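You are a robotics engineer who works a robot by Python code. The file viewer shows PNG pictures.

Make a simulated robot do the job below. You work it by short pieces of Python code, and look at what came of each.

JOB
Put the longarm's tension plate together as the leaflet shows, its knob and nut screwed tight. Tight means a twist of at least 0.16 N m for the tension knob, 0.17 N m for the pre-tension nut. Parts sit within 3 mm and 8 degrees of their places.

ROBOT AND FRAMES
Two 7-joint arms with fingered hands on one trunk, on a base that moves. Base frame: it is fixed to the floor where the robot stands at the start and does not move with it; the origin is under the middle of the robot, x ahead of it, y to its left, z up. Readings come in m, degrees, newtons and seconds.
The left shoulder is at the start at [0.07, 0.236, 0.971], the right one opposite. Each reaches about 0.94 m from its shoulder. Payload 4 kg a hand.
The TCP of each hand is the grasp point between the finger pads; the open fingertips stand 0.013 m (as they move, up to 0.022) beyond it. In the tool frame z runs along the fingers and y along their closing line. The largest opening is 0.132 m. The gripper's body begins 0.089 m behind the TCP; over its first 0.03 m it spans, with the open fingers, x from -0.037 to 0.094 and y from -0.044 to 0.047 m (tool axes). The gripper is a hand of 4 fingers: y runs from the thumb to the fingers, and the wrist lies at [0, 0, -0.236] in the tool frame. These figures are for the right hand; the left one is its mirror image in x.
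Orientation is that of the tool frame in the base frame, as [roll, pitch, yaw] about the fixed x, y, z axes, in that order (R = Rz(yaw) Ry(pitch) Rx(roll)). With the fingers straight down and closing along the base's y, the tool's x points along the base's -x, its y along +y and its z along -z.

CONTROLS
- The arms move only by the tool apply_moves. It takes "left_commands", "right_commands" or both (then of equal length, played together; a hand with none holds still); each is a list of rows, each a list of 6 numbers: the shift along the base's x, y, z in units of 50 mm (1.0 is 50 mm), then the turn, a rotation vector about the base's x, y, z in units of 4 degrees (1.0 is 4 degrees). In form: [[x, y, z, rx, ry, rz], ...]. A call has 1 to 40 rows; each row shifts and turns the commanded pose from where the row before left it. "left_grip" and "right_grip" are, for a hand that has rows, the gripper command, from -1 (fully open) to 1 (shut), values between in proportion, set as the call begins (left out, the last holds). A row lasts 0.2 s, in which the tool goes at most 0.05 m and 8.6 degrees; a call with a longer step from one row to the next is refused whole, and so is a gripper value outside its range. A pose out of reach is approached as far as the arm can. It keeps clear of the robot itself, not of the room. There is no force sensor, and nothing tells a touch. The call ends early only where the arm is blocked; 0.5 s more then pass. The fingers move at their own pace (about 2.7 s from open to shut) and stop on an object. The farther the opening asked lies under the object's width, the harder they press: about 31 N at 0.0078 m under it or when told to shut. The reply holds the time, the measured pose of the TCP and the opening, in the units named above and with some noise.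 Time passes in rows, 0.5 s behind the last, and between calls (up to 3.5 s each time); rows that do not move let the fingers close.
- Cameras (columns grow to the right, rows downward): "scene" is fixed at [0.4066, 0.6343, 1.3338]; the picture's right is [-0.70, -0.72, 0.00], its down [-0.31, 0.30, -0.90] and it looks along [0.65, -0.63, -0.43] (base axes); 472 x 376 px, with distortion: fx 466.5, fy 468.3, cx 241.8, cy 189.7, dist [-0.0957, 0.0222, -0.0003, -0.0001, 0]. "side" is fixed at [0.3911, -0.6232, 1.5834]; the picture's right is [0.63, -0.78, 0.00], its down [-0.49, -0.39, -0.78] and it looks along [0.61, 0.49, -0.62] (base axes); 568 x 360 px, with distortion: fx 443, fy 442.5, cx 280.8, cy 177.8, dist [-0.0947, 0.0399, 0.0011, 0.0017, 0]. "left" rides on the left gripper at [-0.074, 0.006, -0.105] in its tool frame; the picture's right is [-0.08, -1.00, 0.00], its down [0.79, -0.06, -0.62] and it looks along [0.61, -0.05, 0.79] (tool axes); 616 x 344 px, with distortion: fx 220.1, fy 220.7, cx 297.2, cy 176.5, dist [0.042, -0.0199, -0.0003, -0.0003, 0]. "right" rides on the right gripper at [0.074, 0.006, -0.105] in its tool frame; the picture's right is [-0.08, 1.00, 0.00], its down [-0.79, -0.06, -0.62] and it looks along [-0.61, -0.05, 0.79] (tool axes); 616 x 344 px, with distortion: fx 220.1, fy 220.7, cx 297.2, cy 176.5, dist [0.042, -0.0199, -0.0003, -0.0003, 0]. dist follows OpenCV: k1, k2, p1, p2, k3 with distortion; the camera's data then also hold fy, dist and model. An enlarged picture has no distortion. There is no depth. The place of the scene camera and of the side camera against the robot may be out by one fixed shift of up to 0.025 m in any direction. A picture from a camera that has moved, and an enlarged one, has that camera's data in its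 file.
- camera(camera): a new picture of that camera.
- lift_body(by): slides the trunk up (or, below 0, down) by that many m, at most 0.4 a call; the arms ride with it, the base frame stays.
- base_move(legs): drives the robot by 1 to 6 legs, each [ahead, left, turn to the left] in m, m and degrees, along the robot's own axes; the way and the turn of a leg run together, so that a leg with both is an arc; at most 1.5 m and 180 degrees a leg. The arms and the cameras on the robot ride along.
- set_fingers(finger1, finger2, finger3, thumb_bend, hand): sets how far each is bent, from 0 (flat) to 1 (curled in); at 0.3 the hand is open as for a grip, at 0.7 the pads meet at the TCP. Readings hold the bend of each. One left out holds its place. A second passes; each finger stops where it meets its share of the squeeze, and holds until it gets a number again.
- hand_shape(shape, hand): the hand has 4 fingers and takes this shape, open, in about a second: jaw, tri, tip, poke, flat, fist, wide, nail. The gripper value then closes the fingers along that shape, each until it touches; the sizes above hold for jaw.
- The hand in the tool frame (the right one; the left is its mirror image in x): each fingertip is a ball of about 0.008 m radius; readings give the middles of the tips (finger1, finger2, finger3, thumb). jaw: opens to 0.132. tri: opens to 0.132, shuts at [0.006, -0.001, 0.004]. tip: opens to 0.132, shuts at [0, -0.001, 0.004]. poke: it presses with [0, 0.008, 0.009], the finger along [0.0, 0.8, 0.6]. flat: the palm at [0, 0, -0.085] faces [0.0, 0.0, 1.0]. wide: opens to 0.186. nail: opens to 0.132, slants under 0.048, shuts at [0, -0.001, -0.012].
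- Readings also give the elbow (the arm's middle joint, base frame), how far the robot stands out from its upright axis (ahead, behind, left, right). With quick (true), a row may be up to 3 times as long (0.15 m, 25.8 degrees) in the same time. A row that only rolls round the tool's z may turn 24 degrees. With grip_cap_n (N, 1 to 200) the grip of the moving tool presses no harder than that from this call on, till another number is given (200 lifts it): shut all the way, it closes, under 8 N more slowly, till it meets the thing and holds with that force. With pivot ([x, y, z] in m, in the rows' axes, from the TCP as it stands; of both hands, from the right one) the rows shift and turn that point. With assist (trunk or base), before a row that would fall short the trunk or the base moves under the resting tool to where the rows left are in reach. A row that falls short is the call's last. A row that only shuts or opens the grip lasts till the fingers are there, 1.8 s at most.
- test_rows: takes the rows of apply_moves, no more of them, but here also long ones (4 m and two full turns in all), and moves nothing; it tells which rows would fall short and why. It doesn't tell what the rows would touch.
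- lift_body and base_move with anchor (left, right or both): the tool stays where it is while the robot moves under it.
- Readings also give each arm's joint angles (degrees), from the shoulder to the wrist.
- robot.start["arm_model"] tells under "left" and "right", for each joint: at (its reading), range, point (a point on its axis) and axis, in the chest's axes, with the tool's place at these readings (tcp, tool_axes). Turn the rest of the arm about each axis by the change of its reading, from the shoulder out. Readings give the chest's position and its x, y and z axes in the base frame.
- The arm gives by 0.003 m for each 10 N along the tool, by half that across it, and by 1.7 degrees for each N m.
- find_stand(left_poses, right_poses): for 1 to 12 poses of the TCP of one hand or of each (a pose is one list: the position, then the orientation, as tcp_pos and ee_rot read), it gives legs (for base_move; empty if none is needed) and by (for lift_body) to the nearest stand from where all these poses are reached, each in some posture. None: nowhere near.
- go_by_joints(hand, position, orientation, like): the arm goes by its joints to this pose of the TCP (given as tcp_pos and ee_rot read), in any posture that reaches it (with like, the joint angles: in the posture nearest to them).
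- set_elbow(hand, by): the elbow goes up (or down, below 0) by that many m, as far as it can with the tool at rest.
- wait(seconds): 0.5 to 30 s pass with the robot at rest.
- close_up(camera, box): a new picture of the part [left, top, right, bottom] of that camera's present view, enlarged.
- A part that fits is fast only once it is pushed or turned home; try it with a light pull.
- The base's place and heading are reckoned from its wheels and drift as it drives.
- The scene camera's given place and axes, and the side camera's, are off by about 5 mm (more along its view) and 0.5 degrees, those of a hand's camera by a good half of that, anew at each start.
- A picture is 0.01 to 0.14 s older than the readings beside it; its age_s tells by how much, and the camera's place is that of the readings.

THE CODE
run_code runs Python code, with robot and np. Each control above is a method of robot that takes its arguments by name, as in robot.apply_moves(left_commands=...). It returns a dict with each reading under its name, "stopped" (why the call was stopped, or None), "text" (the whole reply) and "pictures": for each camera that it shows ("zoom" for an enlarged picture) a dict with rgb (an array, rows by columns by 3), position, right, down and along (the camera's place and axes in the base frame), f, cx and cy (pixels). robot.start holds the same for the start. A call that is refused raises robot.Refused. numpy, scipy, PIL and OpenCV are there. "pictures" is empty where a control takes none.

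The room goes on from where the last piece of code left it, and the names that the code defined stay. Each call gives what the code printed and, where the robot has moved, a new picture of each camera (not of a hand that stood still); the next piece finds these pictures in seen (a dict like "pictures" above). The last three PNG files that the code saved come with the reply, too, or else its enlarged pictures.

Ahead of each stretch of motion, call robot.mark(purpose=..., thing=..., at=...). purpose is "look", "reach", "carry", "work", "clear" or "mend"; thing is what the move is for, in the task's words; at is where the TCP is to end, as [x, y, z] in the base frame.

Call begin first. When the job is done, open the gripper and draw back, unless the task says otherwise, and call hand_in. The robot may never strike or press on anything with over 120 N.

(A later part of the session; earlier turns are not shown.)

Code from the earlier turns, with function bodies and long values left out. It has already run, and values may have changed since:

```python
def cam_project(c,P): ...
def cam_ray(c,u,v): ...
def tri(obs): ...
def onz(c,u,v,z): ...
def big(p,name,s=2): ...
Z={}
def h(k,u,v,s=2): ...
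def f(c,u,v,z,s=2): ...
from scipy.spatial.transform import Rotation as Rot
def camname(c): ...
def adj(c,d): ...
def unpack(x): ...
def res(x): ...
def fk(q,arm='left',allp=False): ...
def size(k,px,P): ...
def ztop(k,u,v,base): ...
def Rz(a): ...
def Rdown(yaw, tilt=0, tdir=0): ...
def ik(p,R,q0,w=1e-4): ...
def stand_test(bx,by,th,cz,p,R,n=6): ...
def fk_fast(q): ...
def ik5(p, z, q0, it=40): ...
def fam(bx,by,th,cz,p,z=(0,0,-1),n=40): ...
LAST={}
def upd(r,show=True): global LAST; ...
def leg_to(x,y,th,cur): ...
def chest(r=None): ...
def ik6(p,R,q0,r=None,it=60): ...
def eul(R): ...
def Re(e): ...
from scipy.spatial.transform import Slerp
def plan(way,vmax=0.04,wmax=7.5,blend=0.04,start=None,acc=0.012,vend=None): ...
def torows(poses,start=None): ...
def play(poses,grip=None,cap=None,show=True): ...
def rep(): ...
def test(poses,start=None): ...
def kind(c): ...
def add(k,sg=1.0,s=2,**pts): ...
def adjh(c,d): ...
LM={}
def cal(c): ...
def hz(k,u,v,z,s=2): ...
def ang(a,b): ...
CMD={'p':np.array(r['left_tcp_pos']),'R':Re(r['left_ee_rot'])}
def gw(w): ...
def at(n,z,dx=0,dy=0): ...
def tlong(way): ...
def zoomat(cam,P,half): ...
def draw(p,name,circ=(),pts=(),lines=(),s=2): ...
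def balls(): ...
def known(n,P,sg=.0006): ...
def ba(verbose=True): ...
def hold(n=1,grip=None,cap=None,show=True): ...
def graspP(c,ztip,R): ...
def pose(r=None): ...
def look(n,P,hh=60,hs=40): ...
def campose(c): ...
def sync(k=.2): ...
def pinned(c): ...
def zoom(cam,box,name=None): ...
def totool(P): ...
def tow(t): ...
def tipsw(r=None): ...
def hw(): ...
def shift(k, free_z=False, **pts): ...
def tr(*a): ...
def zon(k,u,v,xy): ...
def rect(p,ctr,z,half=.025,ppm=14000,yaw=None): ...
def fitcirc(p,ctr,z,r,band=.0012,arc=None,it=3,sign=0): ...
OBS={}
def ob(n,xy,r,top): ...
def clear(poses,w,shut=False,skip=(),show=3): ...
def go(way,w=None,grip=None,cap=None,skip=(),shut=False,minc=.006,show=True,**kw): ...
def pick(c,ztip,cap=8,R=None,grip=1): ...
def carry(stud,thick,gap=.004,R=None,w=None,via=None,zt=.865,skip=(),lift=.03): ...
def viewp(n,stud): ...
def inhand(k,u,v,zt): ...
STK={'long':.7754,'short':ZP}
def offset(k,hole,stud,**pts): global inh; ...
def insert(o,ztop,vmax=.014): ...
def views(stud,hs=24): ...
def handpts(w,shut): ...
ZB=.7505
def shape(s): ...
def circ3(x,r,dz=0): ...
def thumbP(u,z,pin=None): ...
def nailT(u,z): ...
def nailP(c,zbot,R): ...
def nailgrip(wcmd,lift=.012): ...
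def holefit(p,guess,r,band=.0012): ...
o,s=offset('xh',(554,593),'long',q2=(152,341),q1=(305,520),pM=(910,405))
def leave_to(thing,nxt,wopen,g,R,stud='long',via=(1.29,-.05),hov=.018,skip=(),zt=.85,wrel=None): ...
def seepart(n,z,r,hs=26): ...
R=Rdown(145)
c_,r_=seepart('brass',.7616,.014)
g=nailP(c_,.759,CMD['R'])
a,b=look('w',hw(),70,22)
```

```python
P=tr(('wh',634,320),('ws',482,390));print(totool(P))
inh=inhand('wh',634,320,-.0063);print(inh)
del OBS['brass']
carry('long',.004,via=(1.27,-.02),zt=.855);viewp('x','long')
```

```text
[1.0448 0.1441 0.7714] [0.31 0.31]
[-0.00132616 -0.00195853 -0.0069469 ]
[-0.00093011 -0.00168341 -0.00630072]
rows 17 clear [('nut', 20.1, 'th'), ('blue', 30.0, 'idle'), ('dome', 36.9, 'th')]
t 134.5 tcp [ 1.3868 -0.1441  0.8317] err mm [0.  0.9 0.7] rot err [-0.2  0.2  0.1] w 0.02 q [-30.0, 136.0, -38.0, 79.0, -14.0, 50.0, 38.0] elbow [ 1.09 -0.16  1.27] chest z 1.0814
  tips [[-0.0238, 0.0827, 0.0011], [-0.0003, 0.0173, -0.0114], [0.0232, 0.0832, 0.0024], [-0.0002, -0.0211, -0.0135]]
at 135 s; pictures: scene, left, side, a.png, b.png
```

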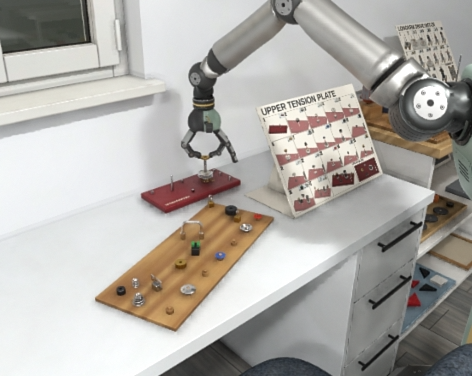

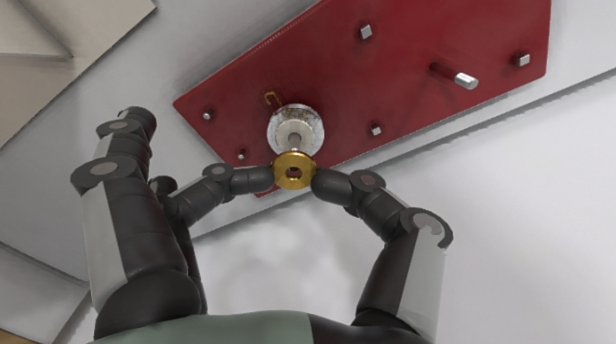

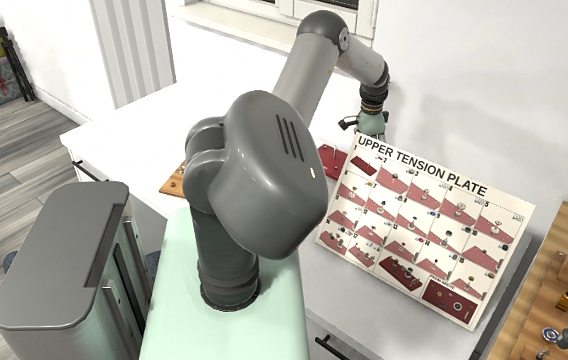

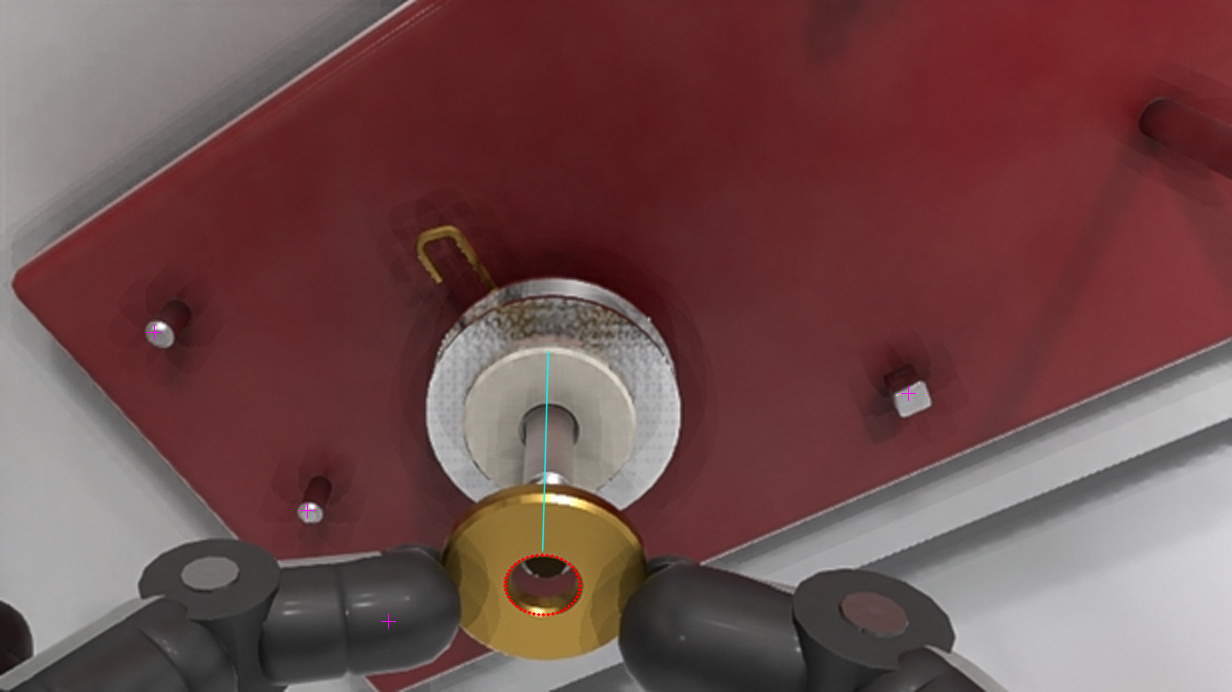

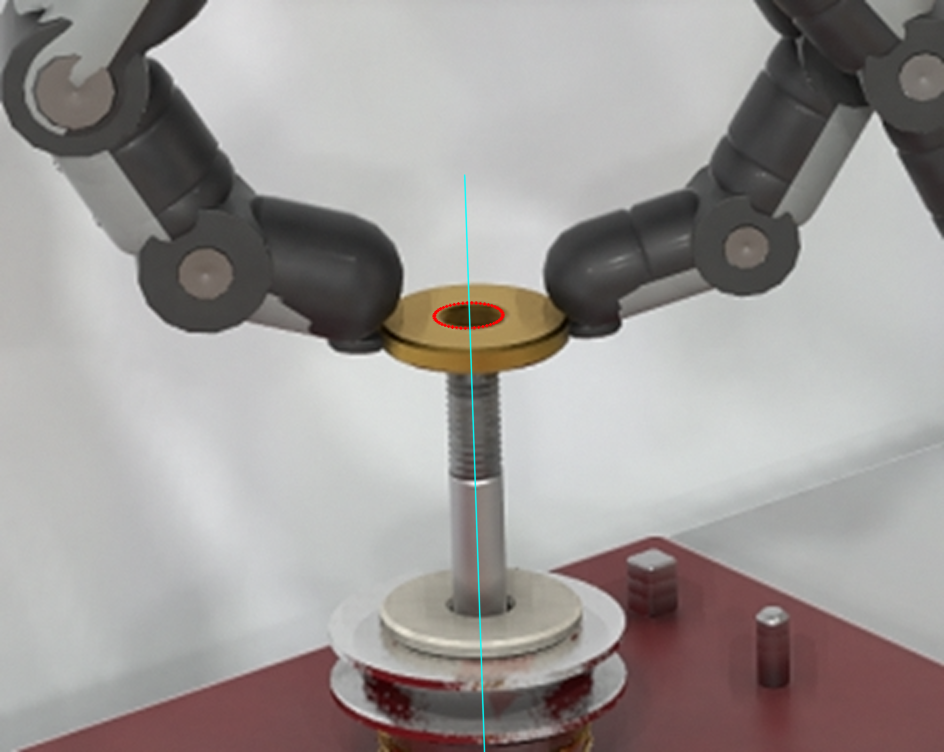

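```python
STK['long']=float(zon('xs',481,604,LM['long'])[2]);print(STK)
LM['top']=at('long',STK['long'])
o,s=offset('xh',(544,585),'long',q2=(160,334),q1=(310,513),pM=(913,399),top=(550,428))
insert(o,STK['long']+.0043+s[2])
views('long')
for n in ('white1','white2','brass'):ob('ped_'+n,LM[n],.007,.763)
for y in range(0,360,10):
    Ry=Rdown(y);g=nailP(LM['cone'],ZB+.002,Ry);a1=clear([(g,Ry)],.034,skip=['cone'],show=1)[0];a2=clear([(g,Ry)],.018,True,skip=['cone'],show=1)[0]
    if min(a1[1],a2[1])>0:print(y,a1,a2)
```

```text
{'long': 0.7913730338358645, 'short': 0.7614}
shift mm [0.96 0.4  0.35] rms 1.12
inh [-0.001  -0.0019 -0.0063] hole-stud mm [-0.87 -0.01  7.8 ]
t 136.4 tcp [ 1.3885 -0.1445  0.7894] err mm [ 0.9  0.3 -0.3] rot err [-0.2  0.2  0.1] w 0.0201 q [-35.0, 134.0, -36.0, 78.0, -11.0, 46.0, 40.0] elbow [ 1.11 -0.17  1.25] chest z 1.0818
  tips [[-0.0238, 0.0827, 0.0011], [-0.0003, 0.0173, -0.0114], [0.0232, 0.0832, 0.0024], [-0.0002, -0.0211, -0.0135]]
310 ('spacer', 4.4, 'f2') ('spacer', 4.9, 'f2')
320 ('spacer', 11.9, 'f2') ('guide0', 10.4, 'th')
330 ('guide0', 3.5, 'th') ('guide0', 2.0, 'th')
at 136 s; pictures: scene, left, side, a.png, b.png
```

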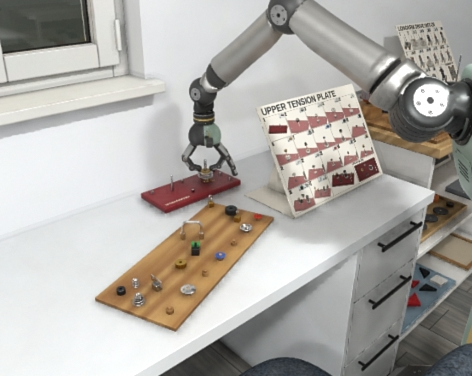

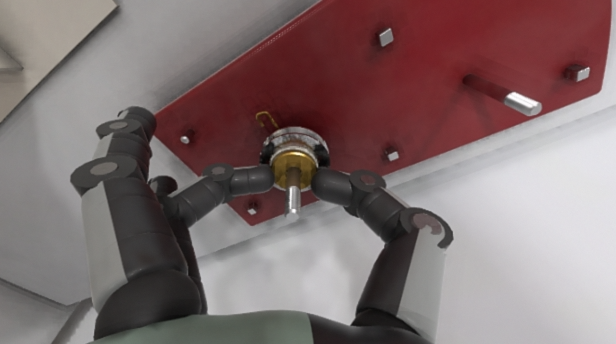

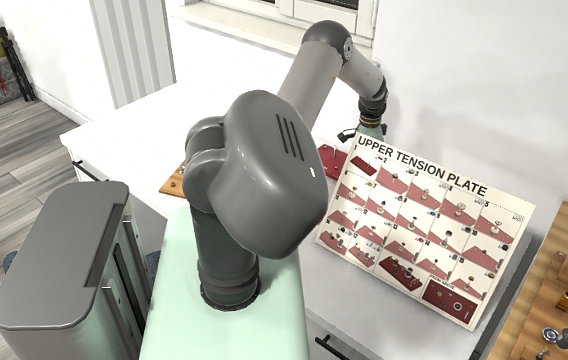

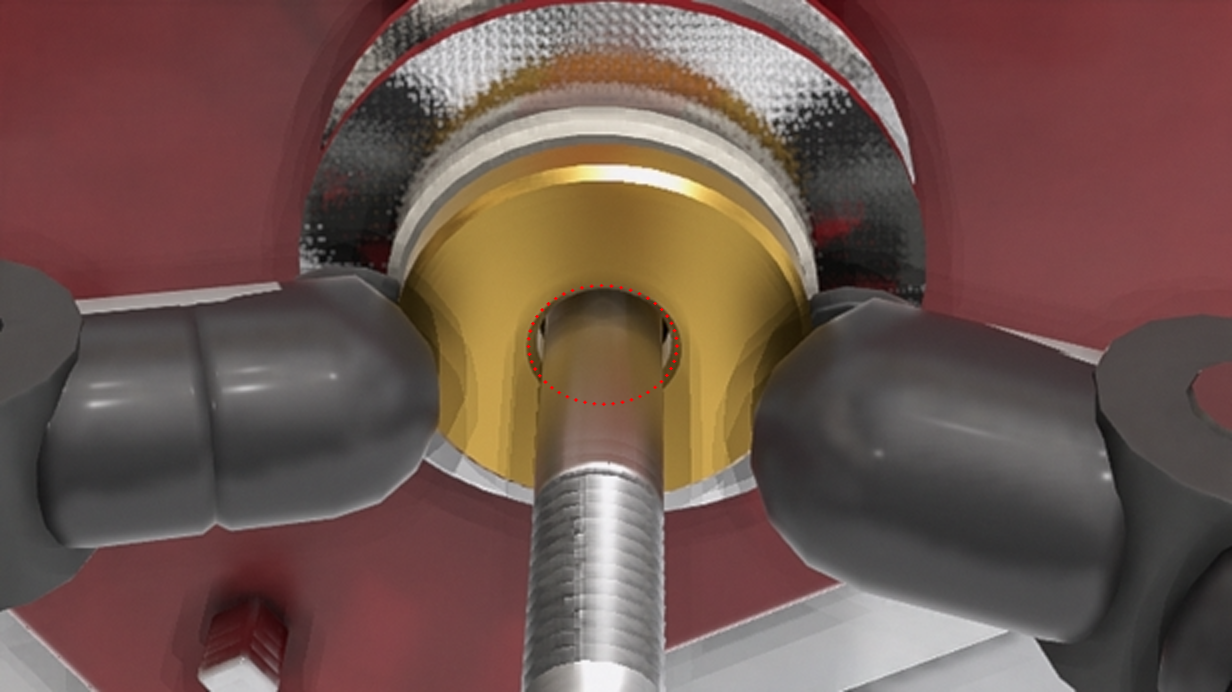

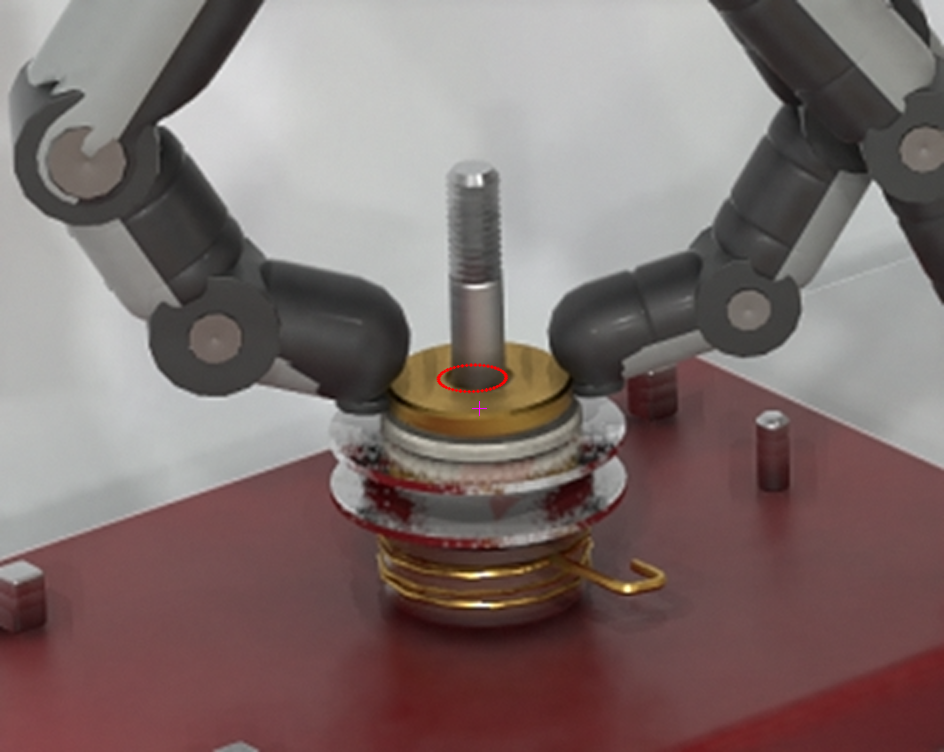

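```python
STK['long']=.7954;ob('Lstack',LM['long'],.022,.7885)
def yawof(R): return ang([0,0],-R[:2,0])%360
Rc=Rdown(320);g=nailP(LM['cone'],ZB+.003,Rc);p0=CMD['p'].copy()
way=[(np.array([p0[0],p0[1],.842]),CMD['R']),(np.array([1.27,0.0,.86]),Rdown(205)),(g+[0,0,.09],Rdown(305)),(g+[0,0,.03],Rc)]
ps=plan(way,blend=.045,wmax=8.3);print(len(ps),clear(ps,.036,skip=('Lstack','cone')));test(ps+[(g,Rc)])
```

```text
26 [('long', 14.1, 'f2'), ('guide0', 16.4, 'th'), ('guide1', 19.1, 'th')]
every row is in reach
left fingertips at the last pose, as now bent (base frame): [[1.133, 0.343, 0.748], [1.074, 0.308, 0.76], [1.099, 0.374, 0.747], [1.05, 0.279, 0.762]]
at 136 s; pictures: scene, side
```

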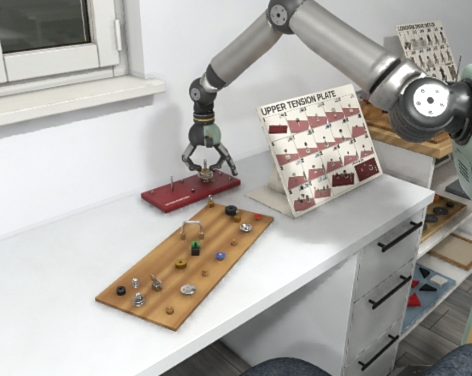

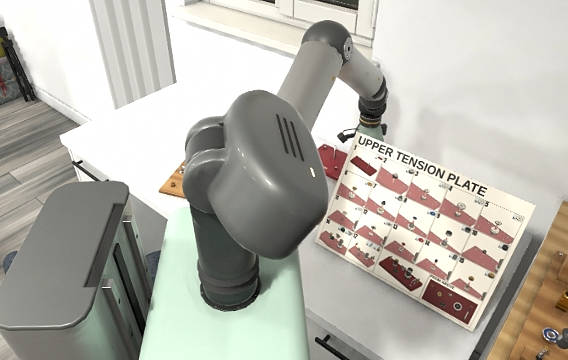

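```python
robot.mark(purpose='clear',thing='brass washer',at=[p0[0],p0[1],.842])
hold(1,grip=gw(.035),show=False)
robot.mark(purpose='reach',thing='cone spring',at=g.tolist())
play(ps);sync()
a,b=look('w',at('cone',.762),70,26)
cc=[(at('cone',.769),.0078,'h',(255,0,0)),(at('cone',.7515),.0122,'h',(255,0,0))]
draw(a,'a.png',cc+balls());draw(b,'b.png',cc+balls())
```

```text
t 143.4 tcp [1.0637 0.295  0.7796] err mm [ 0.7 -0.8  0.6] rot err [-0.2  0.1  0.2] w 0.0351 q [50.0, 136.0, -114.0, 74.0, -43.0, 40.0, 138.0] elbow [0.88 0.08 1.21] chest z 1.0799
  tips [[-0.0229, 0.1032, -0.0115], [0.0002, 0.026, -0.011], [0.0234, 0.1024, -0.0118], [0.0003, -0.0267, -0.0131]]
at 143 s; pictures: scene, left, side, a.png, b.png
```

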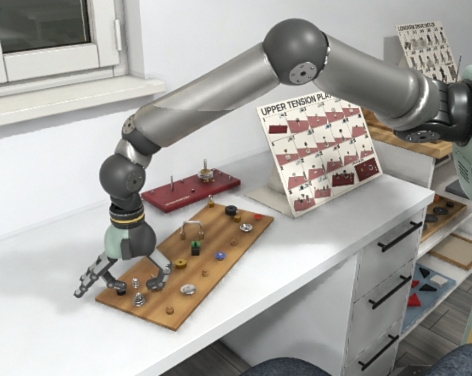

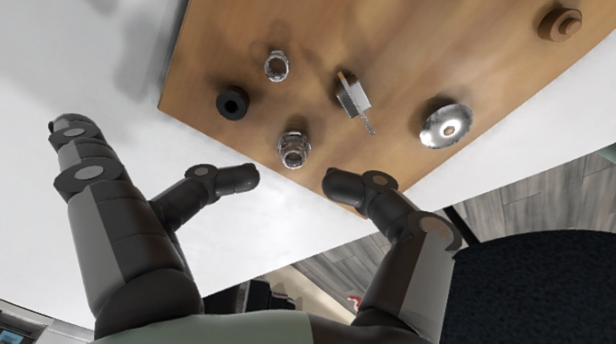

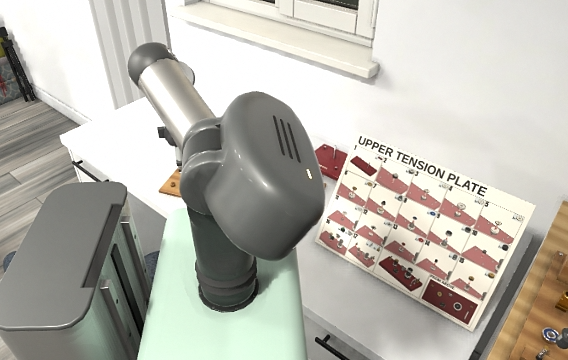

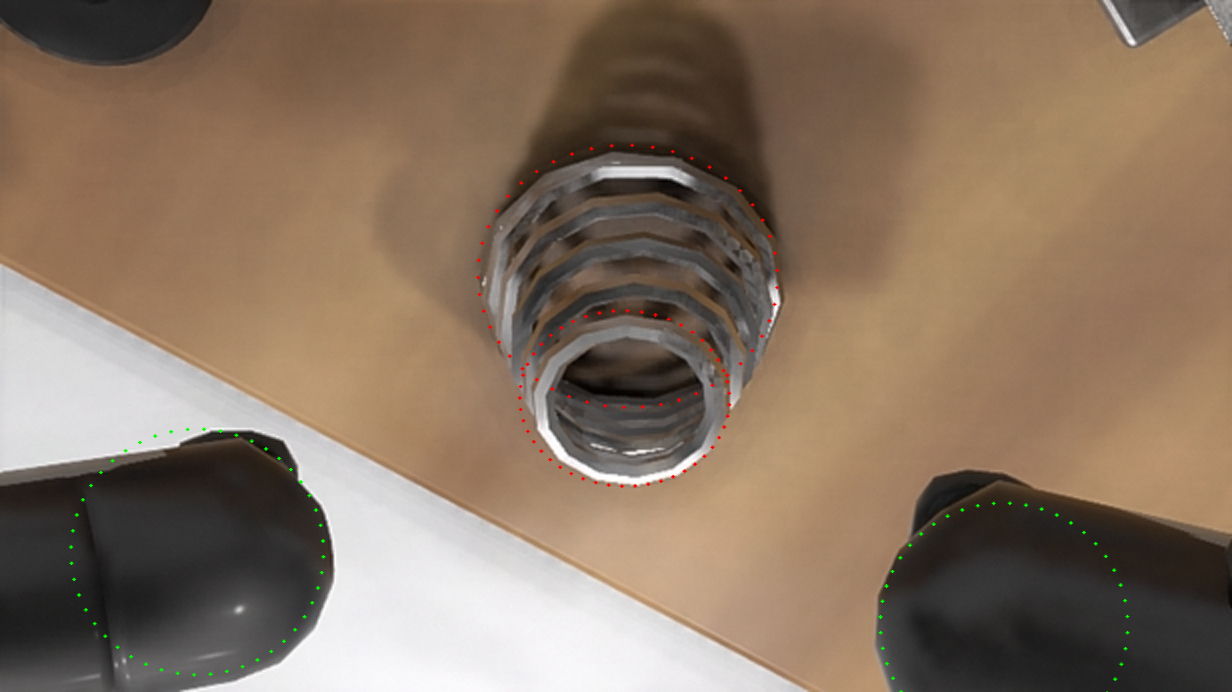

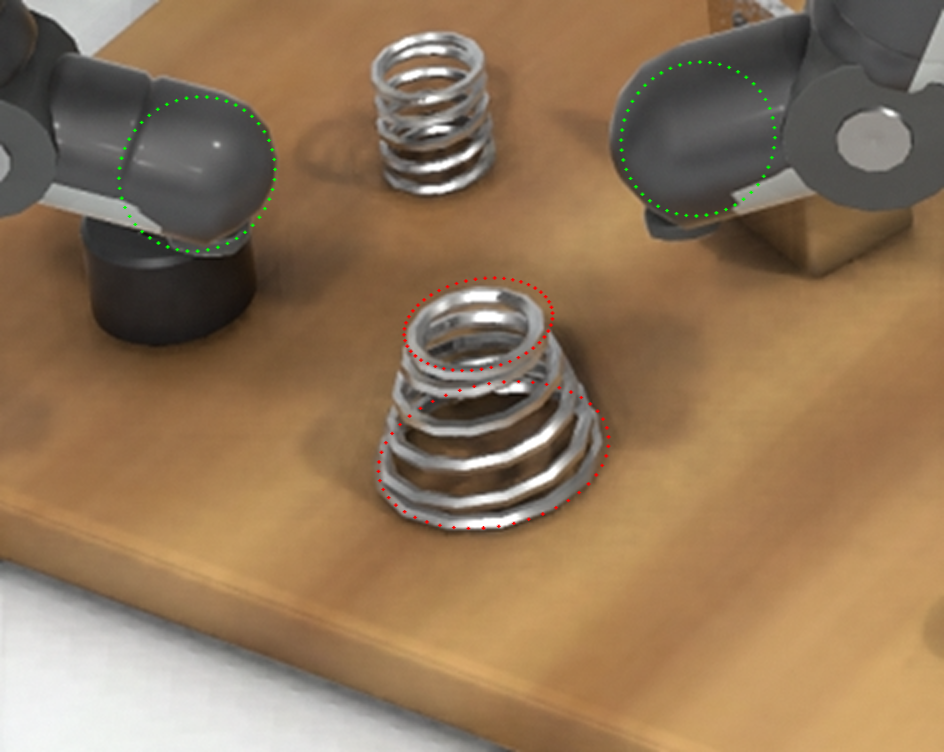

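```python
c_=(hz('wh',630,401,.7682)+hz('wh',633,283,.7515))/2;print(c_-LM['cone'])
g=nailP(c_,ZB+.0028,CMD['R'])
play(plan([(g+[0,0,.015],CMD['R']),(g,CMD['R'])],acc=.006))
robot.mark(purpose='carry',thing='cone spring',at=[1.387,-.143,.794])
ok=nailgrip(.011,lift=.006)
inh=np.array([0,-.0018,-.0192])
a,b=look('w',hw()-[0,0,.008],70,24)
cc=[(hw(),.0073,'h',(255,0,0)),(hw()-[0,0,.0167],.012,'h',(255,0,0))]
draw(a,'a.png',cc);draw(b,'b.png',cc)
```

```text
[-0.00050717 -0.00017483 -0.00827743]
t 144.9 tcp [1.0632 0.2957 0.7488] err mm [0.7 0.1 0. ] rot err [-0.1  0.2 -0. ] w 0.0351 q [54.0, 134.0, -117.0, 73.0, -42.0, 37.0, 138.0] elbow [0.88 0.09 1.2 ] chest z 1.0799
  tips [[-0.0229, 0.1032, -0.0115], [0.0002, 0.026, -0.011], [0.0234, 0.1024, -0.0118], [0.0003, -0.0267, -0.0131]]
t 147.2 tcp [1.0631 0.2958 0.7493] err mm [0.6 0.2 0.5] rot err [ 0.   0.1 -0. ] w 0.0154 q [54.0, 134.0, -117.0, 73.0, -42.0, 37.0, 138.0] elbow [0.88 0.09 1.2 ] chest z 1.0799
  tips [[-0.0233, 0.0919, -0.0044], [0.0001, 0.0147, -0.0106], [0.0233, 0.0901, -0.002], [-0.0004, -0.0185, -0.0118]]
widths 0.0154 0.0135
at 149 s; pictures: scene, left, side, a.png, b.png
```

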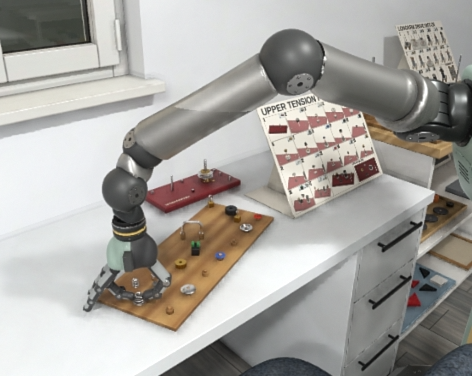

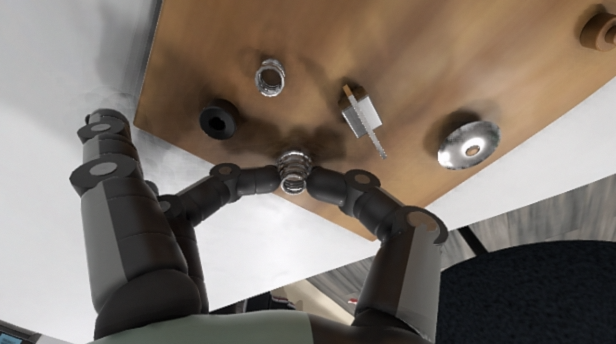

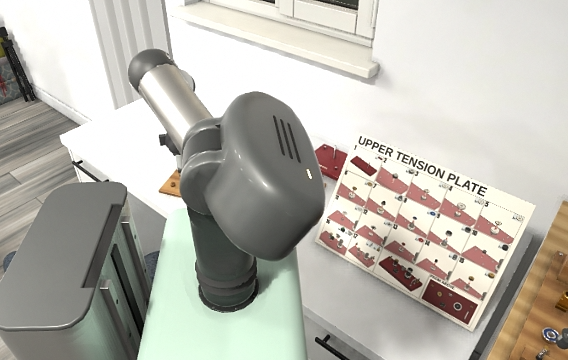

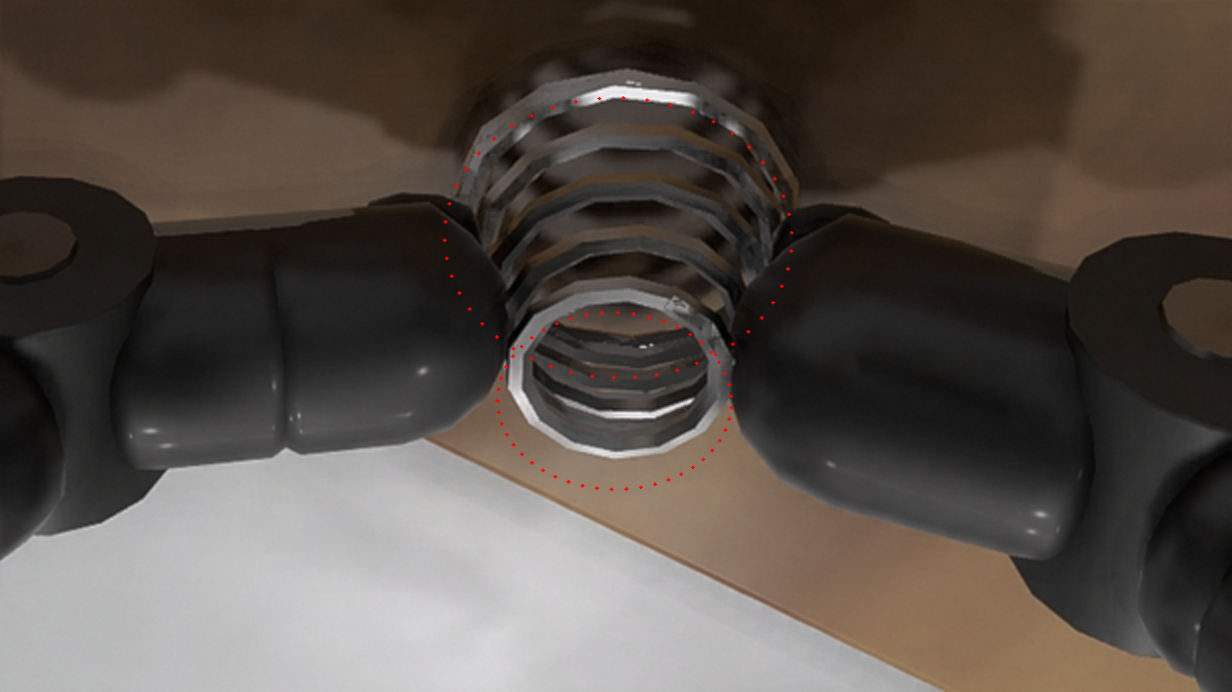

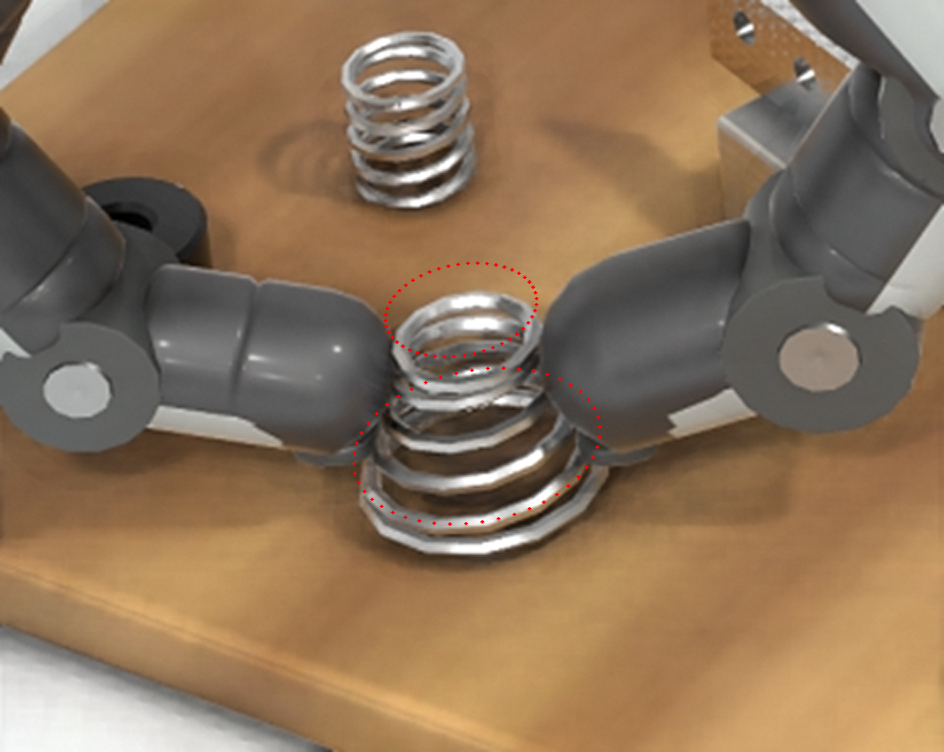

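```python
for i in range(2):
    upd(robot.wait(seconds=1.5),False);print(LAST['left_width'],LAST['time'])
    a,b=look('w',hw()-[0,0,.008],70,24);draw(b,['b.png','c.png'][i],cc)
draw(a,'a.png',cc)
```

```text
0.0134 150.5
0.0134 152.0
at 152 s; pictures: scene, side, b.png, c.png, a.png
```

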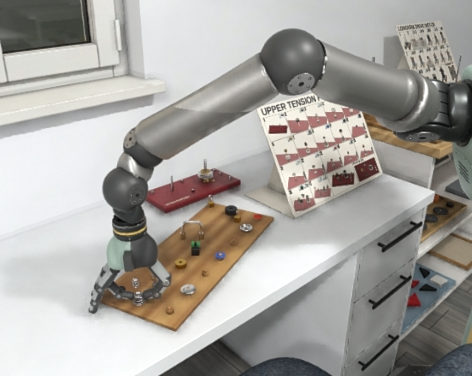

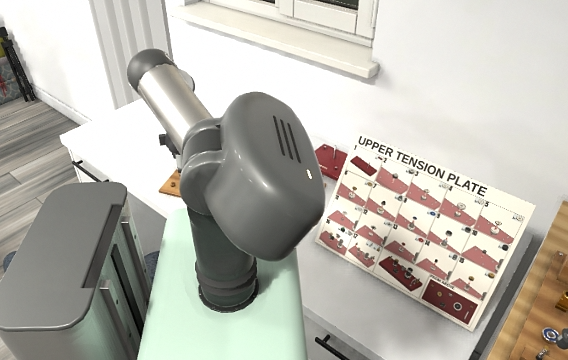

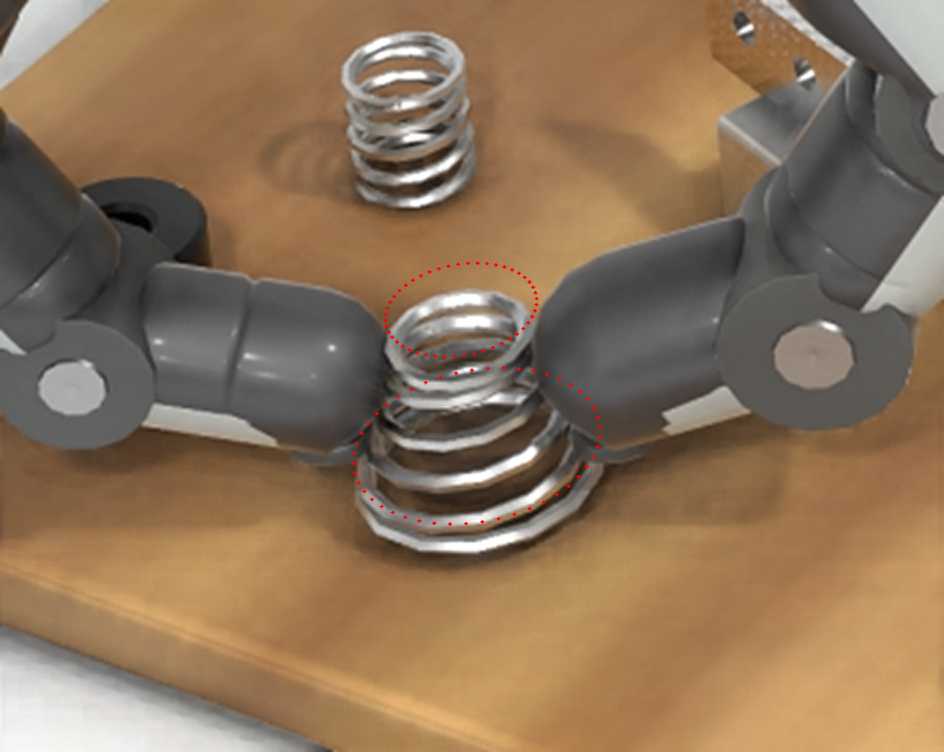

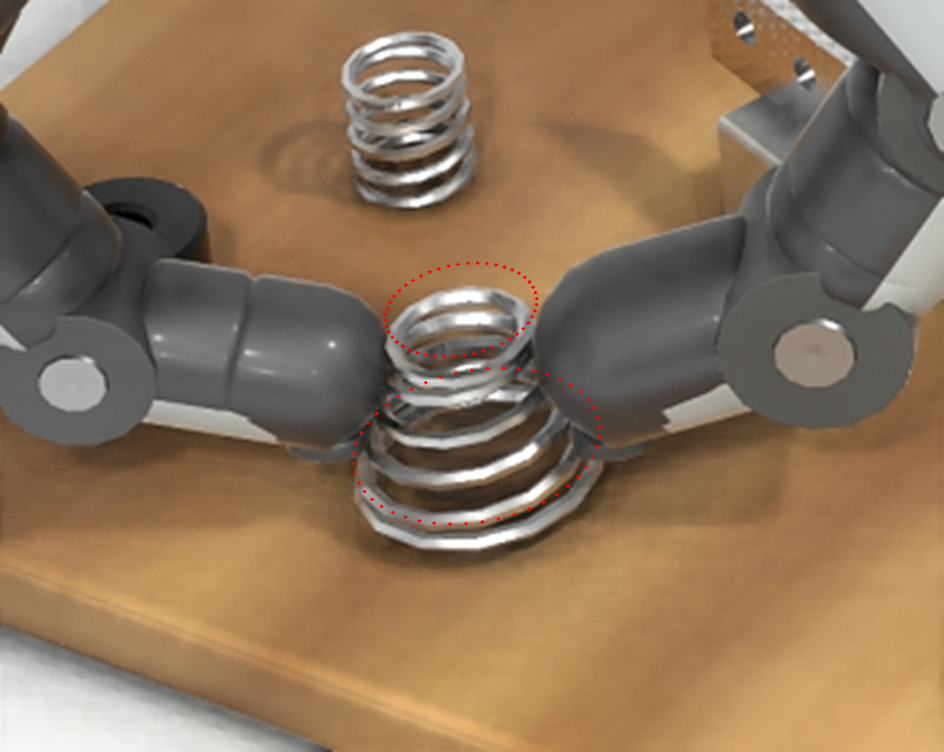

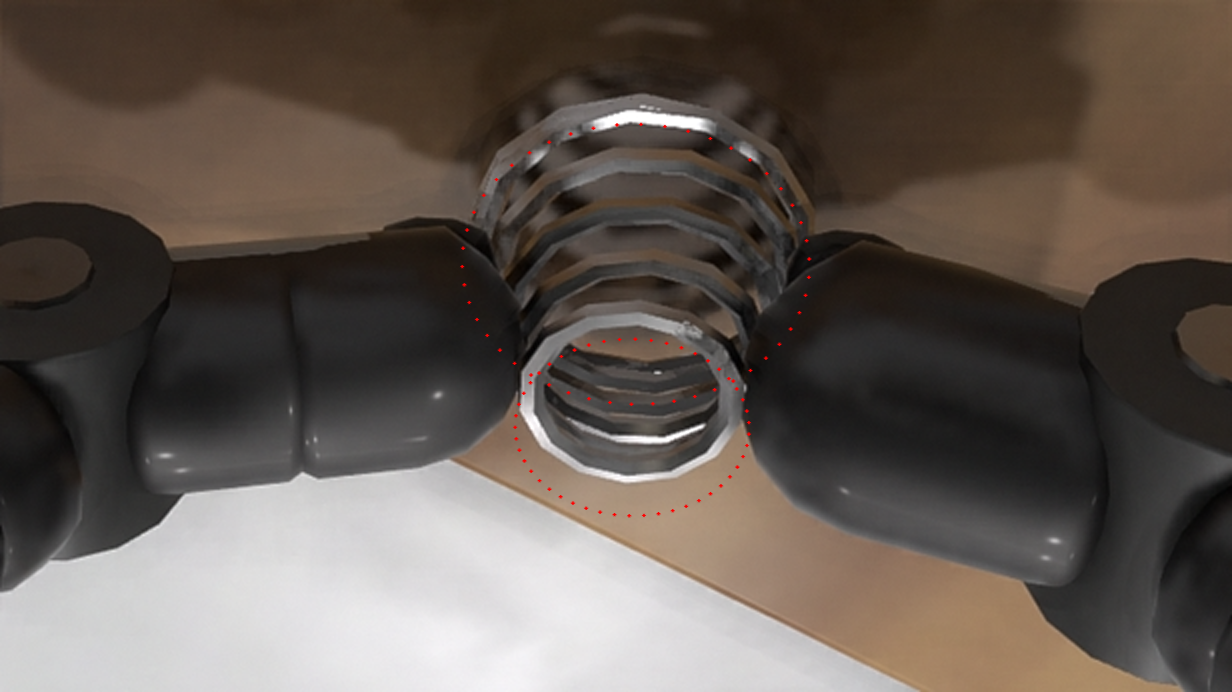

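```python
P=tr(('wh',633,398),('ws',461,334));print(totool(P))
inh=inhand('wh',633,398,-.0159);print(inh)
del OBS['cone']
Rt=Rdown(165);tgt=np.array([*LM['long'][:2],LM['long'][2]+.0177+.004])-Rt@inh;p0=CMD['p'].copy()
go([(p0+[0,0,.055],CMD['R']),(np.array([1.27,0.0,.865]),Rdown(215)),(tgt+[0,0,.025],Rt),(tgt,Rt)],shut=True,skip=('long',),blend=.04,acc=.007,vmax=.035,wmax=8);sync()
viewp('x','long')
```

```text
[1.0615 0.2943 0.7709] [0.15 0.15]
[-0.00001903 -0.00168135 -0.01613417]
[ 0.00014721 -0.00183932 -0.01589936]
rows 27 clear [('guide0', 11.6, 'th'), ('spacer', 14.5, 'f2'), ('guide1', 15.0, 'th')]
t 157.9 tcp [ 1.3856 -0.1459  0.8347] err mm [-0.7 -1.1 -0.4] rot err [-0.4 -0.1  0.1] w 0.0133 q [-28.0, 134.0, -35.0, 78.0, -22.0, 49.0, 53.0] elbow [ 1.09 -0.15  1.27] chest z 1.0817
  tips [[-0.023, 0.0832, 0.0016], [0.0003, 0.0141, -0.0108], [0.023, 0.0816, 0.0026], [-0.0006, -0.0179, -0.0128]]
at 158 s; pictures: scene, left, side, a.png, b.png
```

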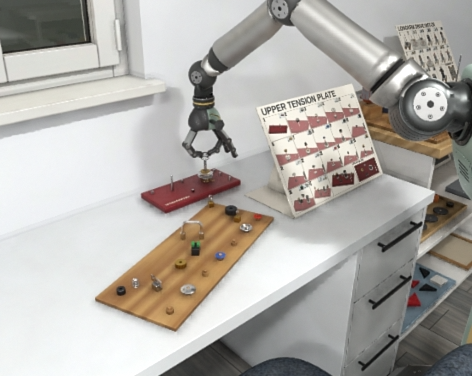

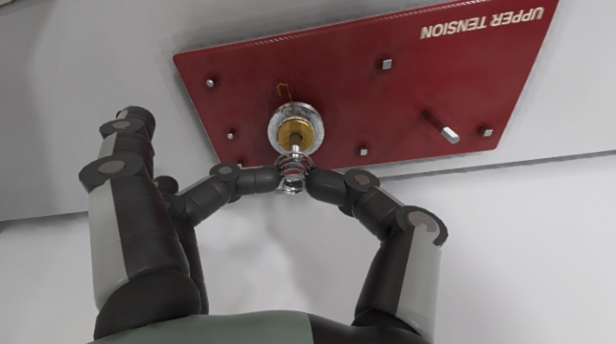

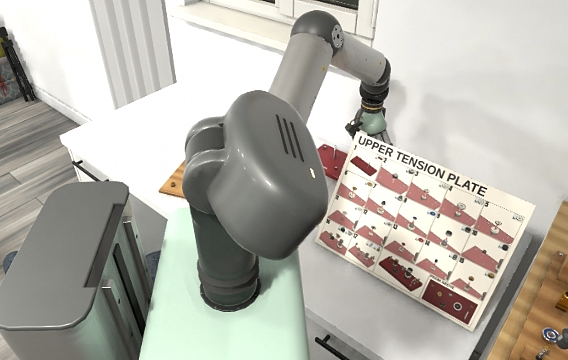

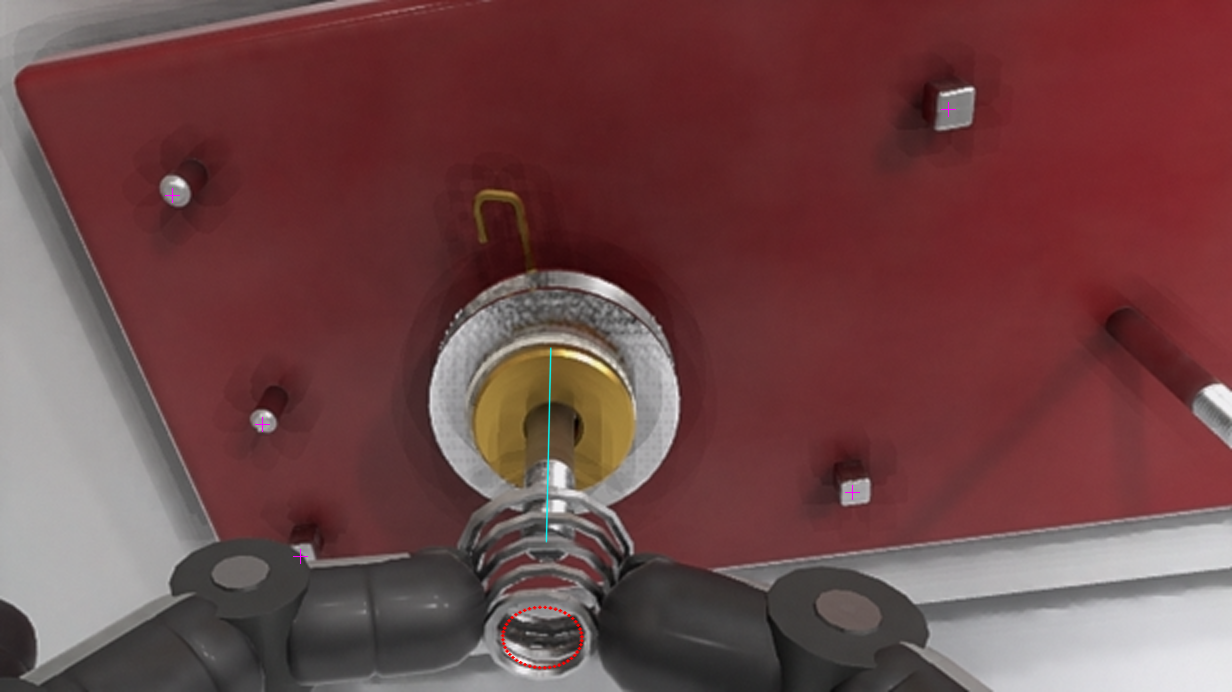

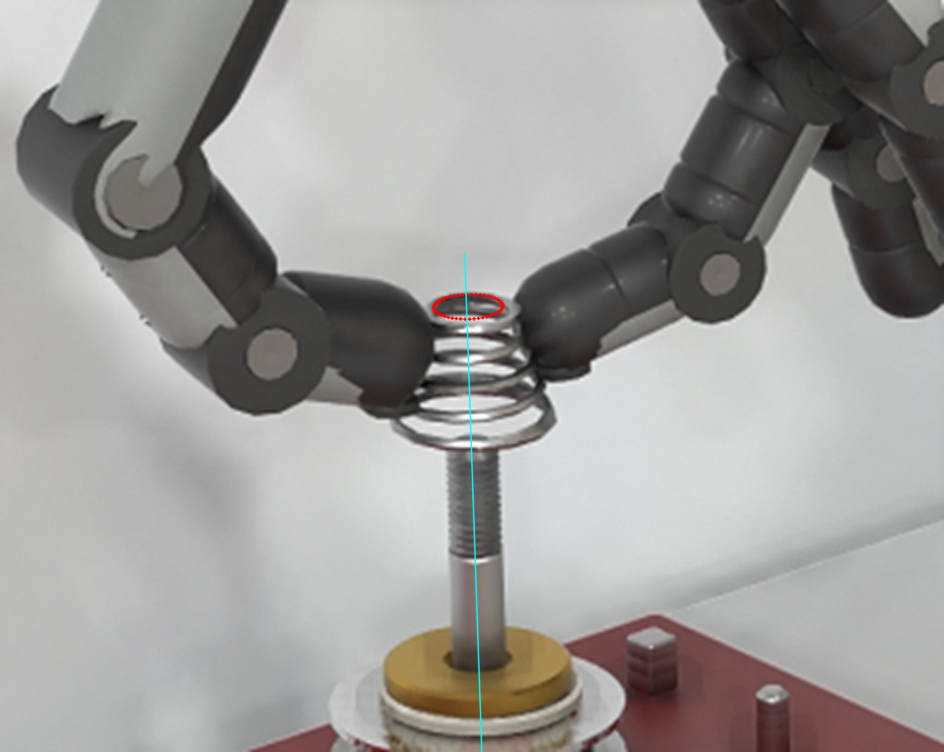

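```python
import inspect
o,s=offset('xh',(541,633),'long',q2=(175,190),q1=(263,421),pM=(855,492),pF=(955,108)); print(o,s)
```

```text
shift mm [-0.42  0.74  0.45] rms 1.33
inh [-0.0006 -0.0017 -0.0159] hole-stud mm [-0.53 -0.91 21.17]
[-0.00053198 -0.00090924  0.02116919] [-0.00041591  0.00074468  0.00045255]
at 158 s; pictures: none, as the robot has not moved
```

```python
o=np.array([-0.0004,-0.0007,0]);insert(o,STK['long']+.0177+.0003+s[2]); views('long')
```

```text
t 159.5 tcp [ 1.3865 -0.1463  0.7972] err mm [-0.1 -2.  -0.8] rot err [-0.4 -0.1  0.1] w 0.0133 q [-31.0, 131.0, -33.0, 78.0, -21.0, 46.0, 53.0] elbow [ 1.1  -0.15  1.25] chest z 1.0817
  tips [[-0.023, 0.0832, 0.0016], [0.0003, 0.0141, -0.0108], [0.023, 0.0816, 0.0026], [-0.0006, -0.0179, -0.0128]]
at 159 s; pictures: scene, left, side, a.png, b.png
```

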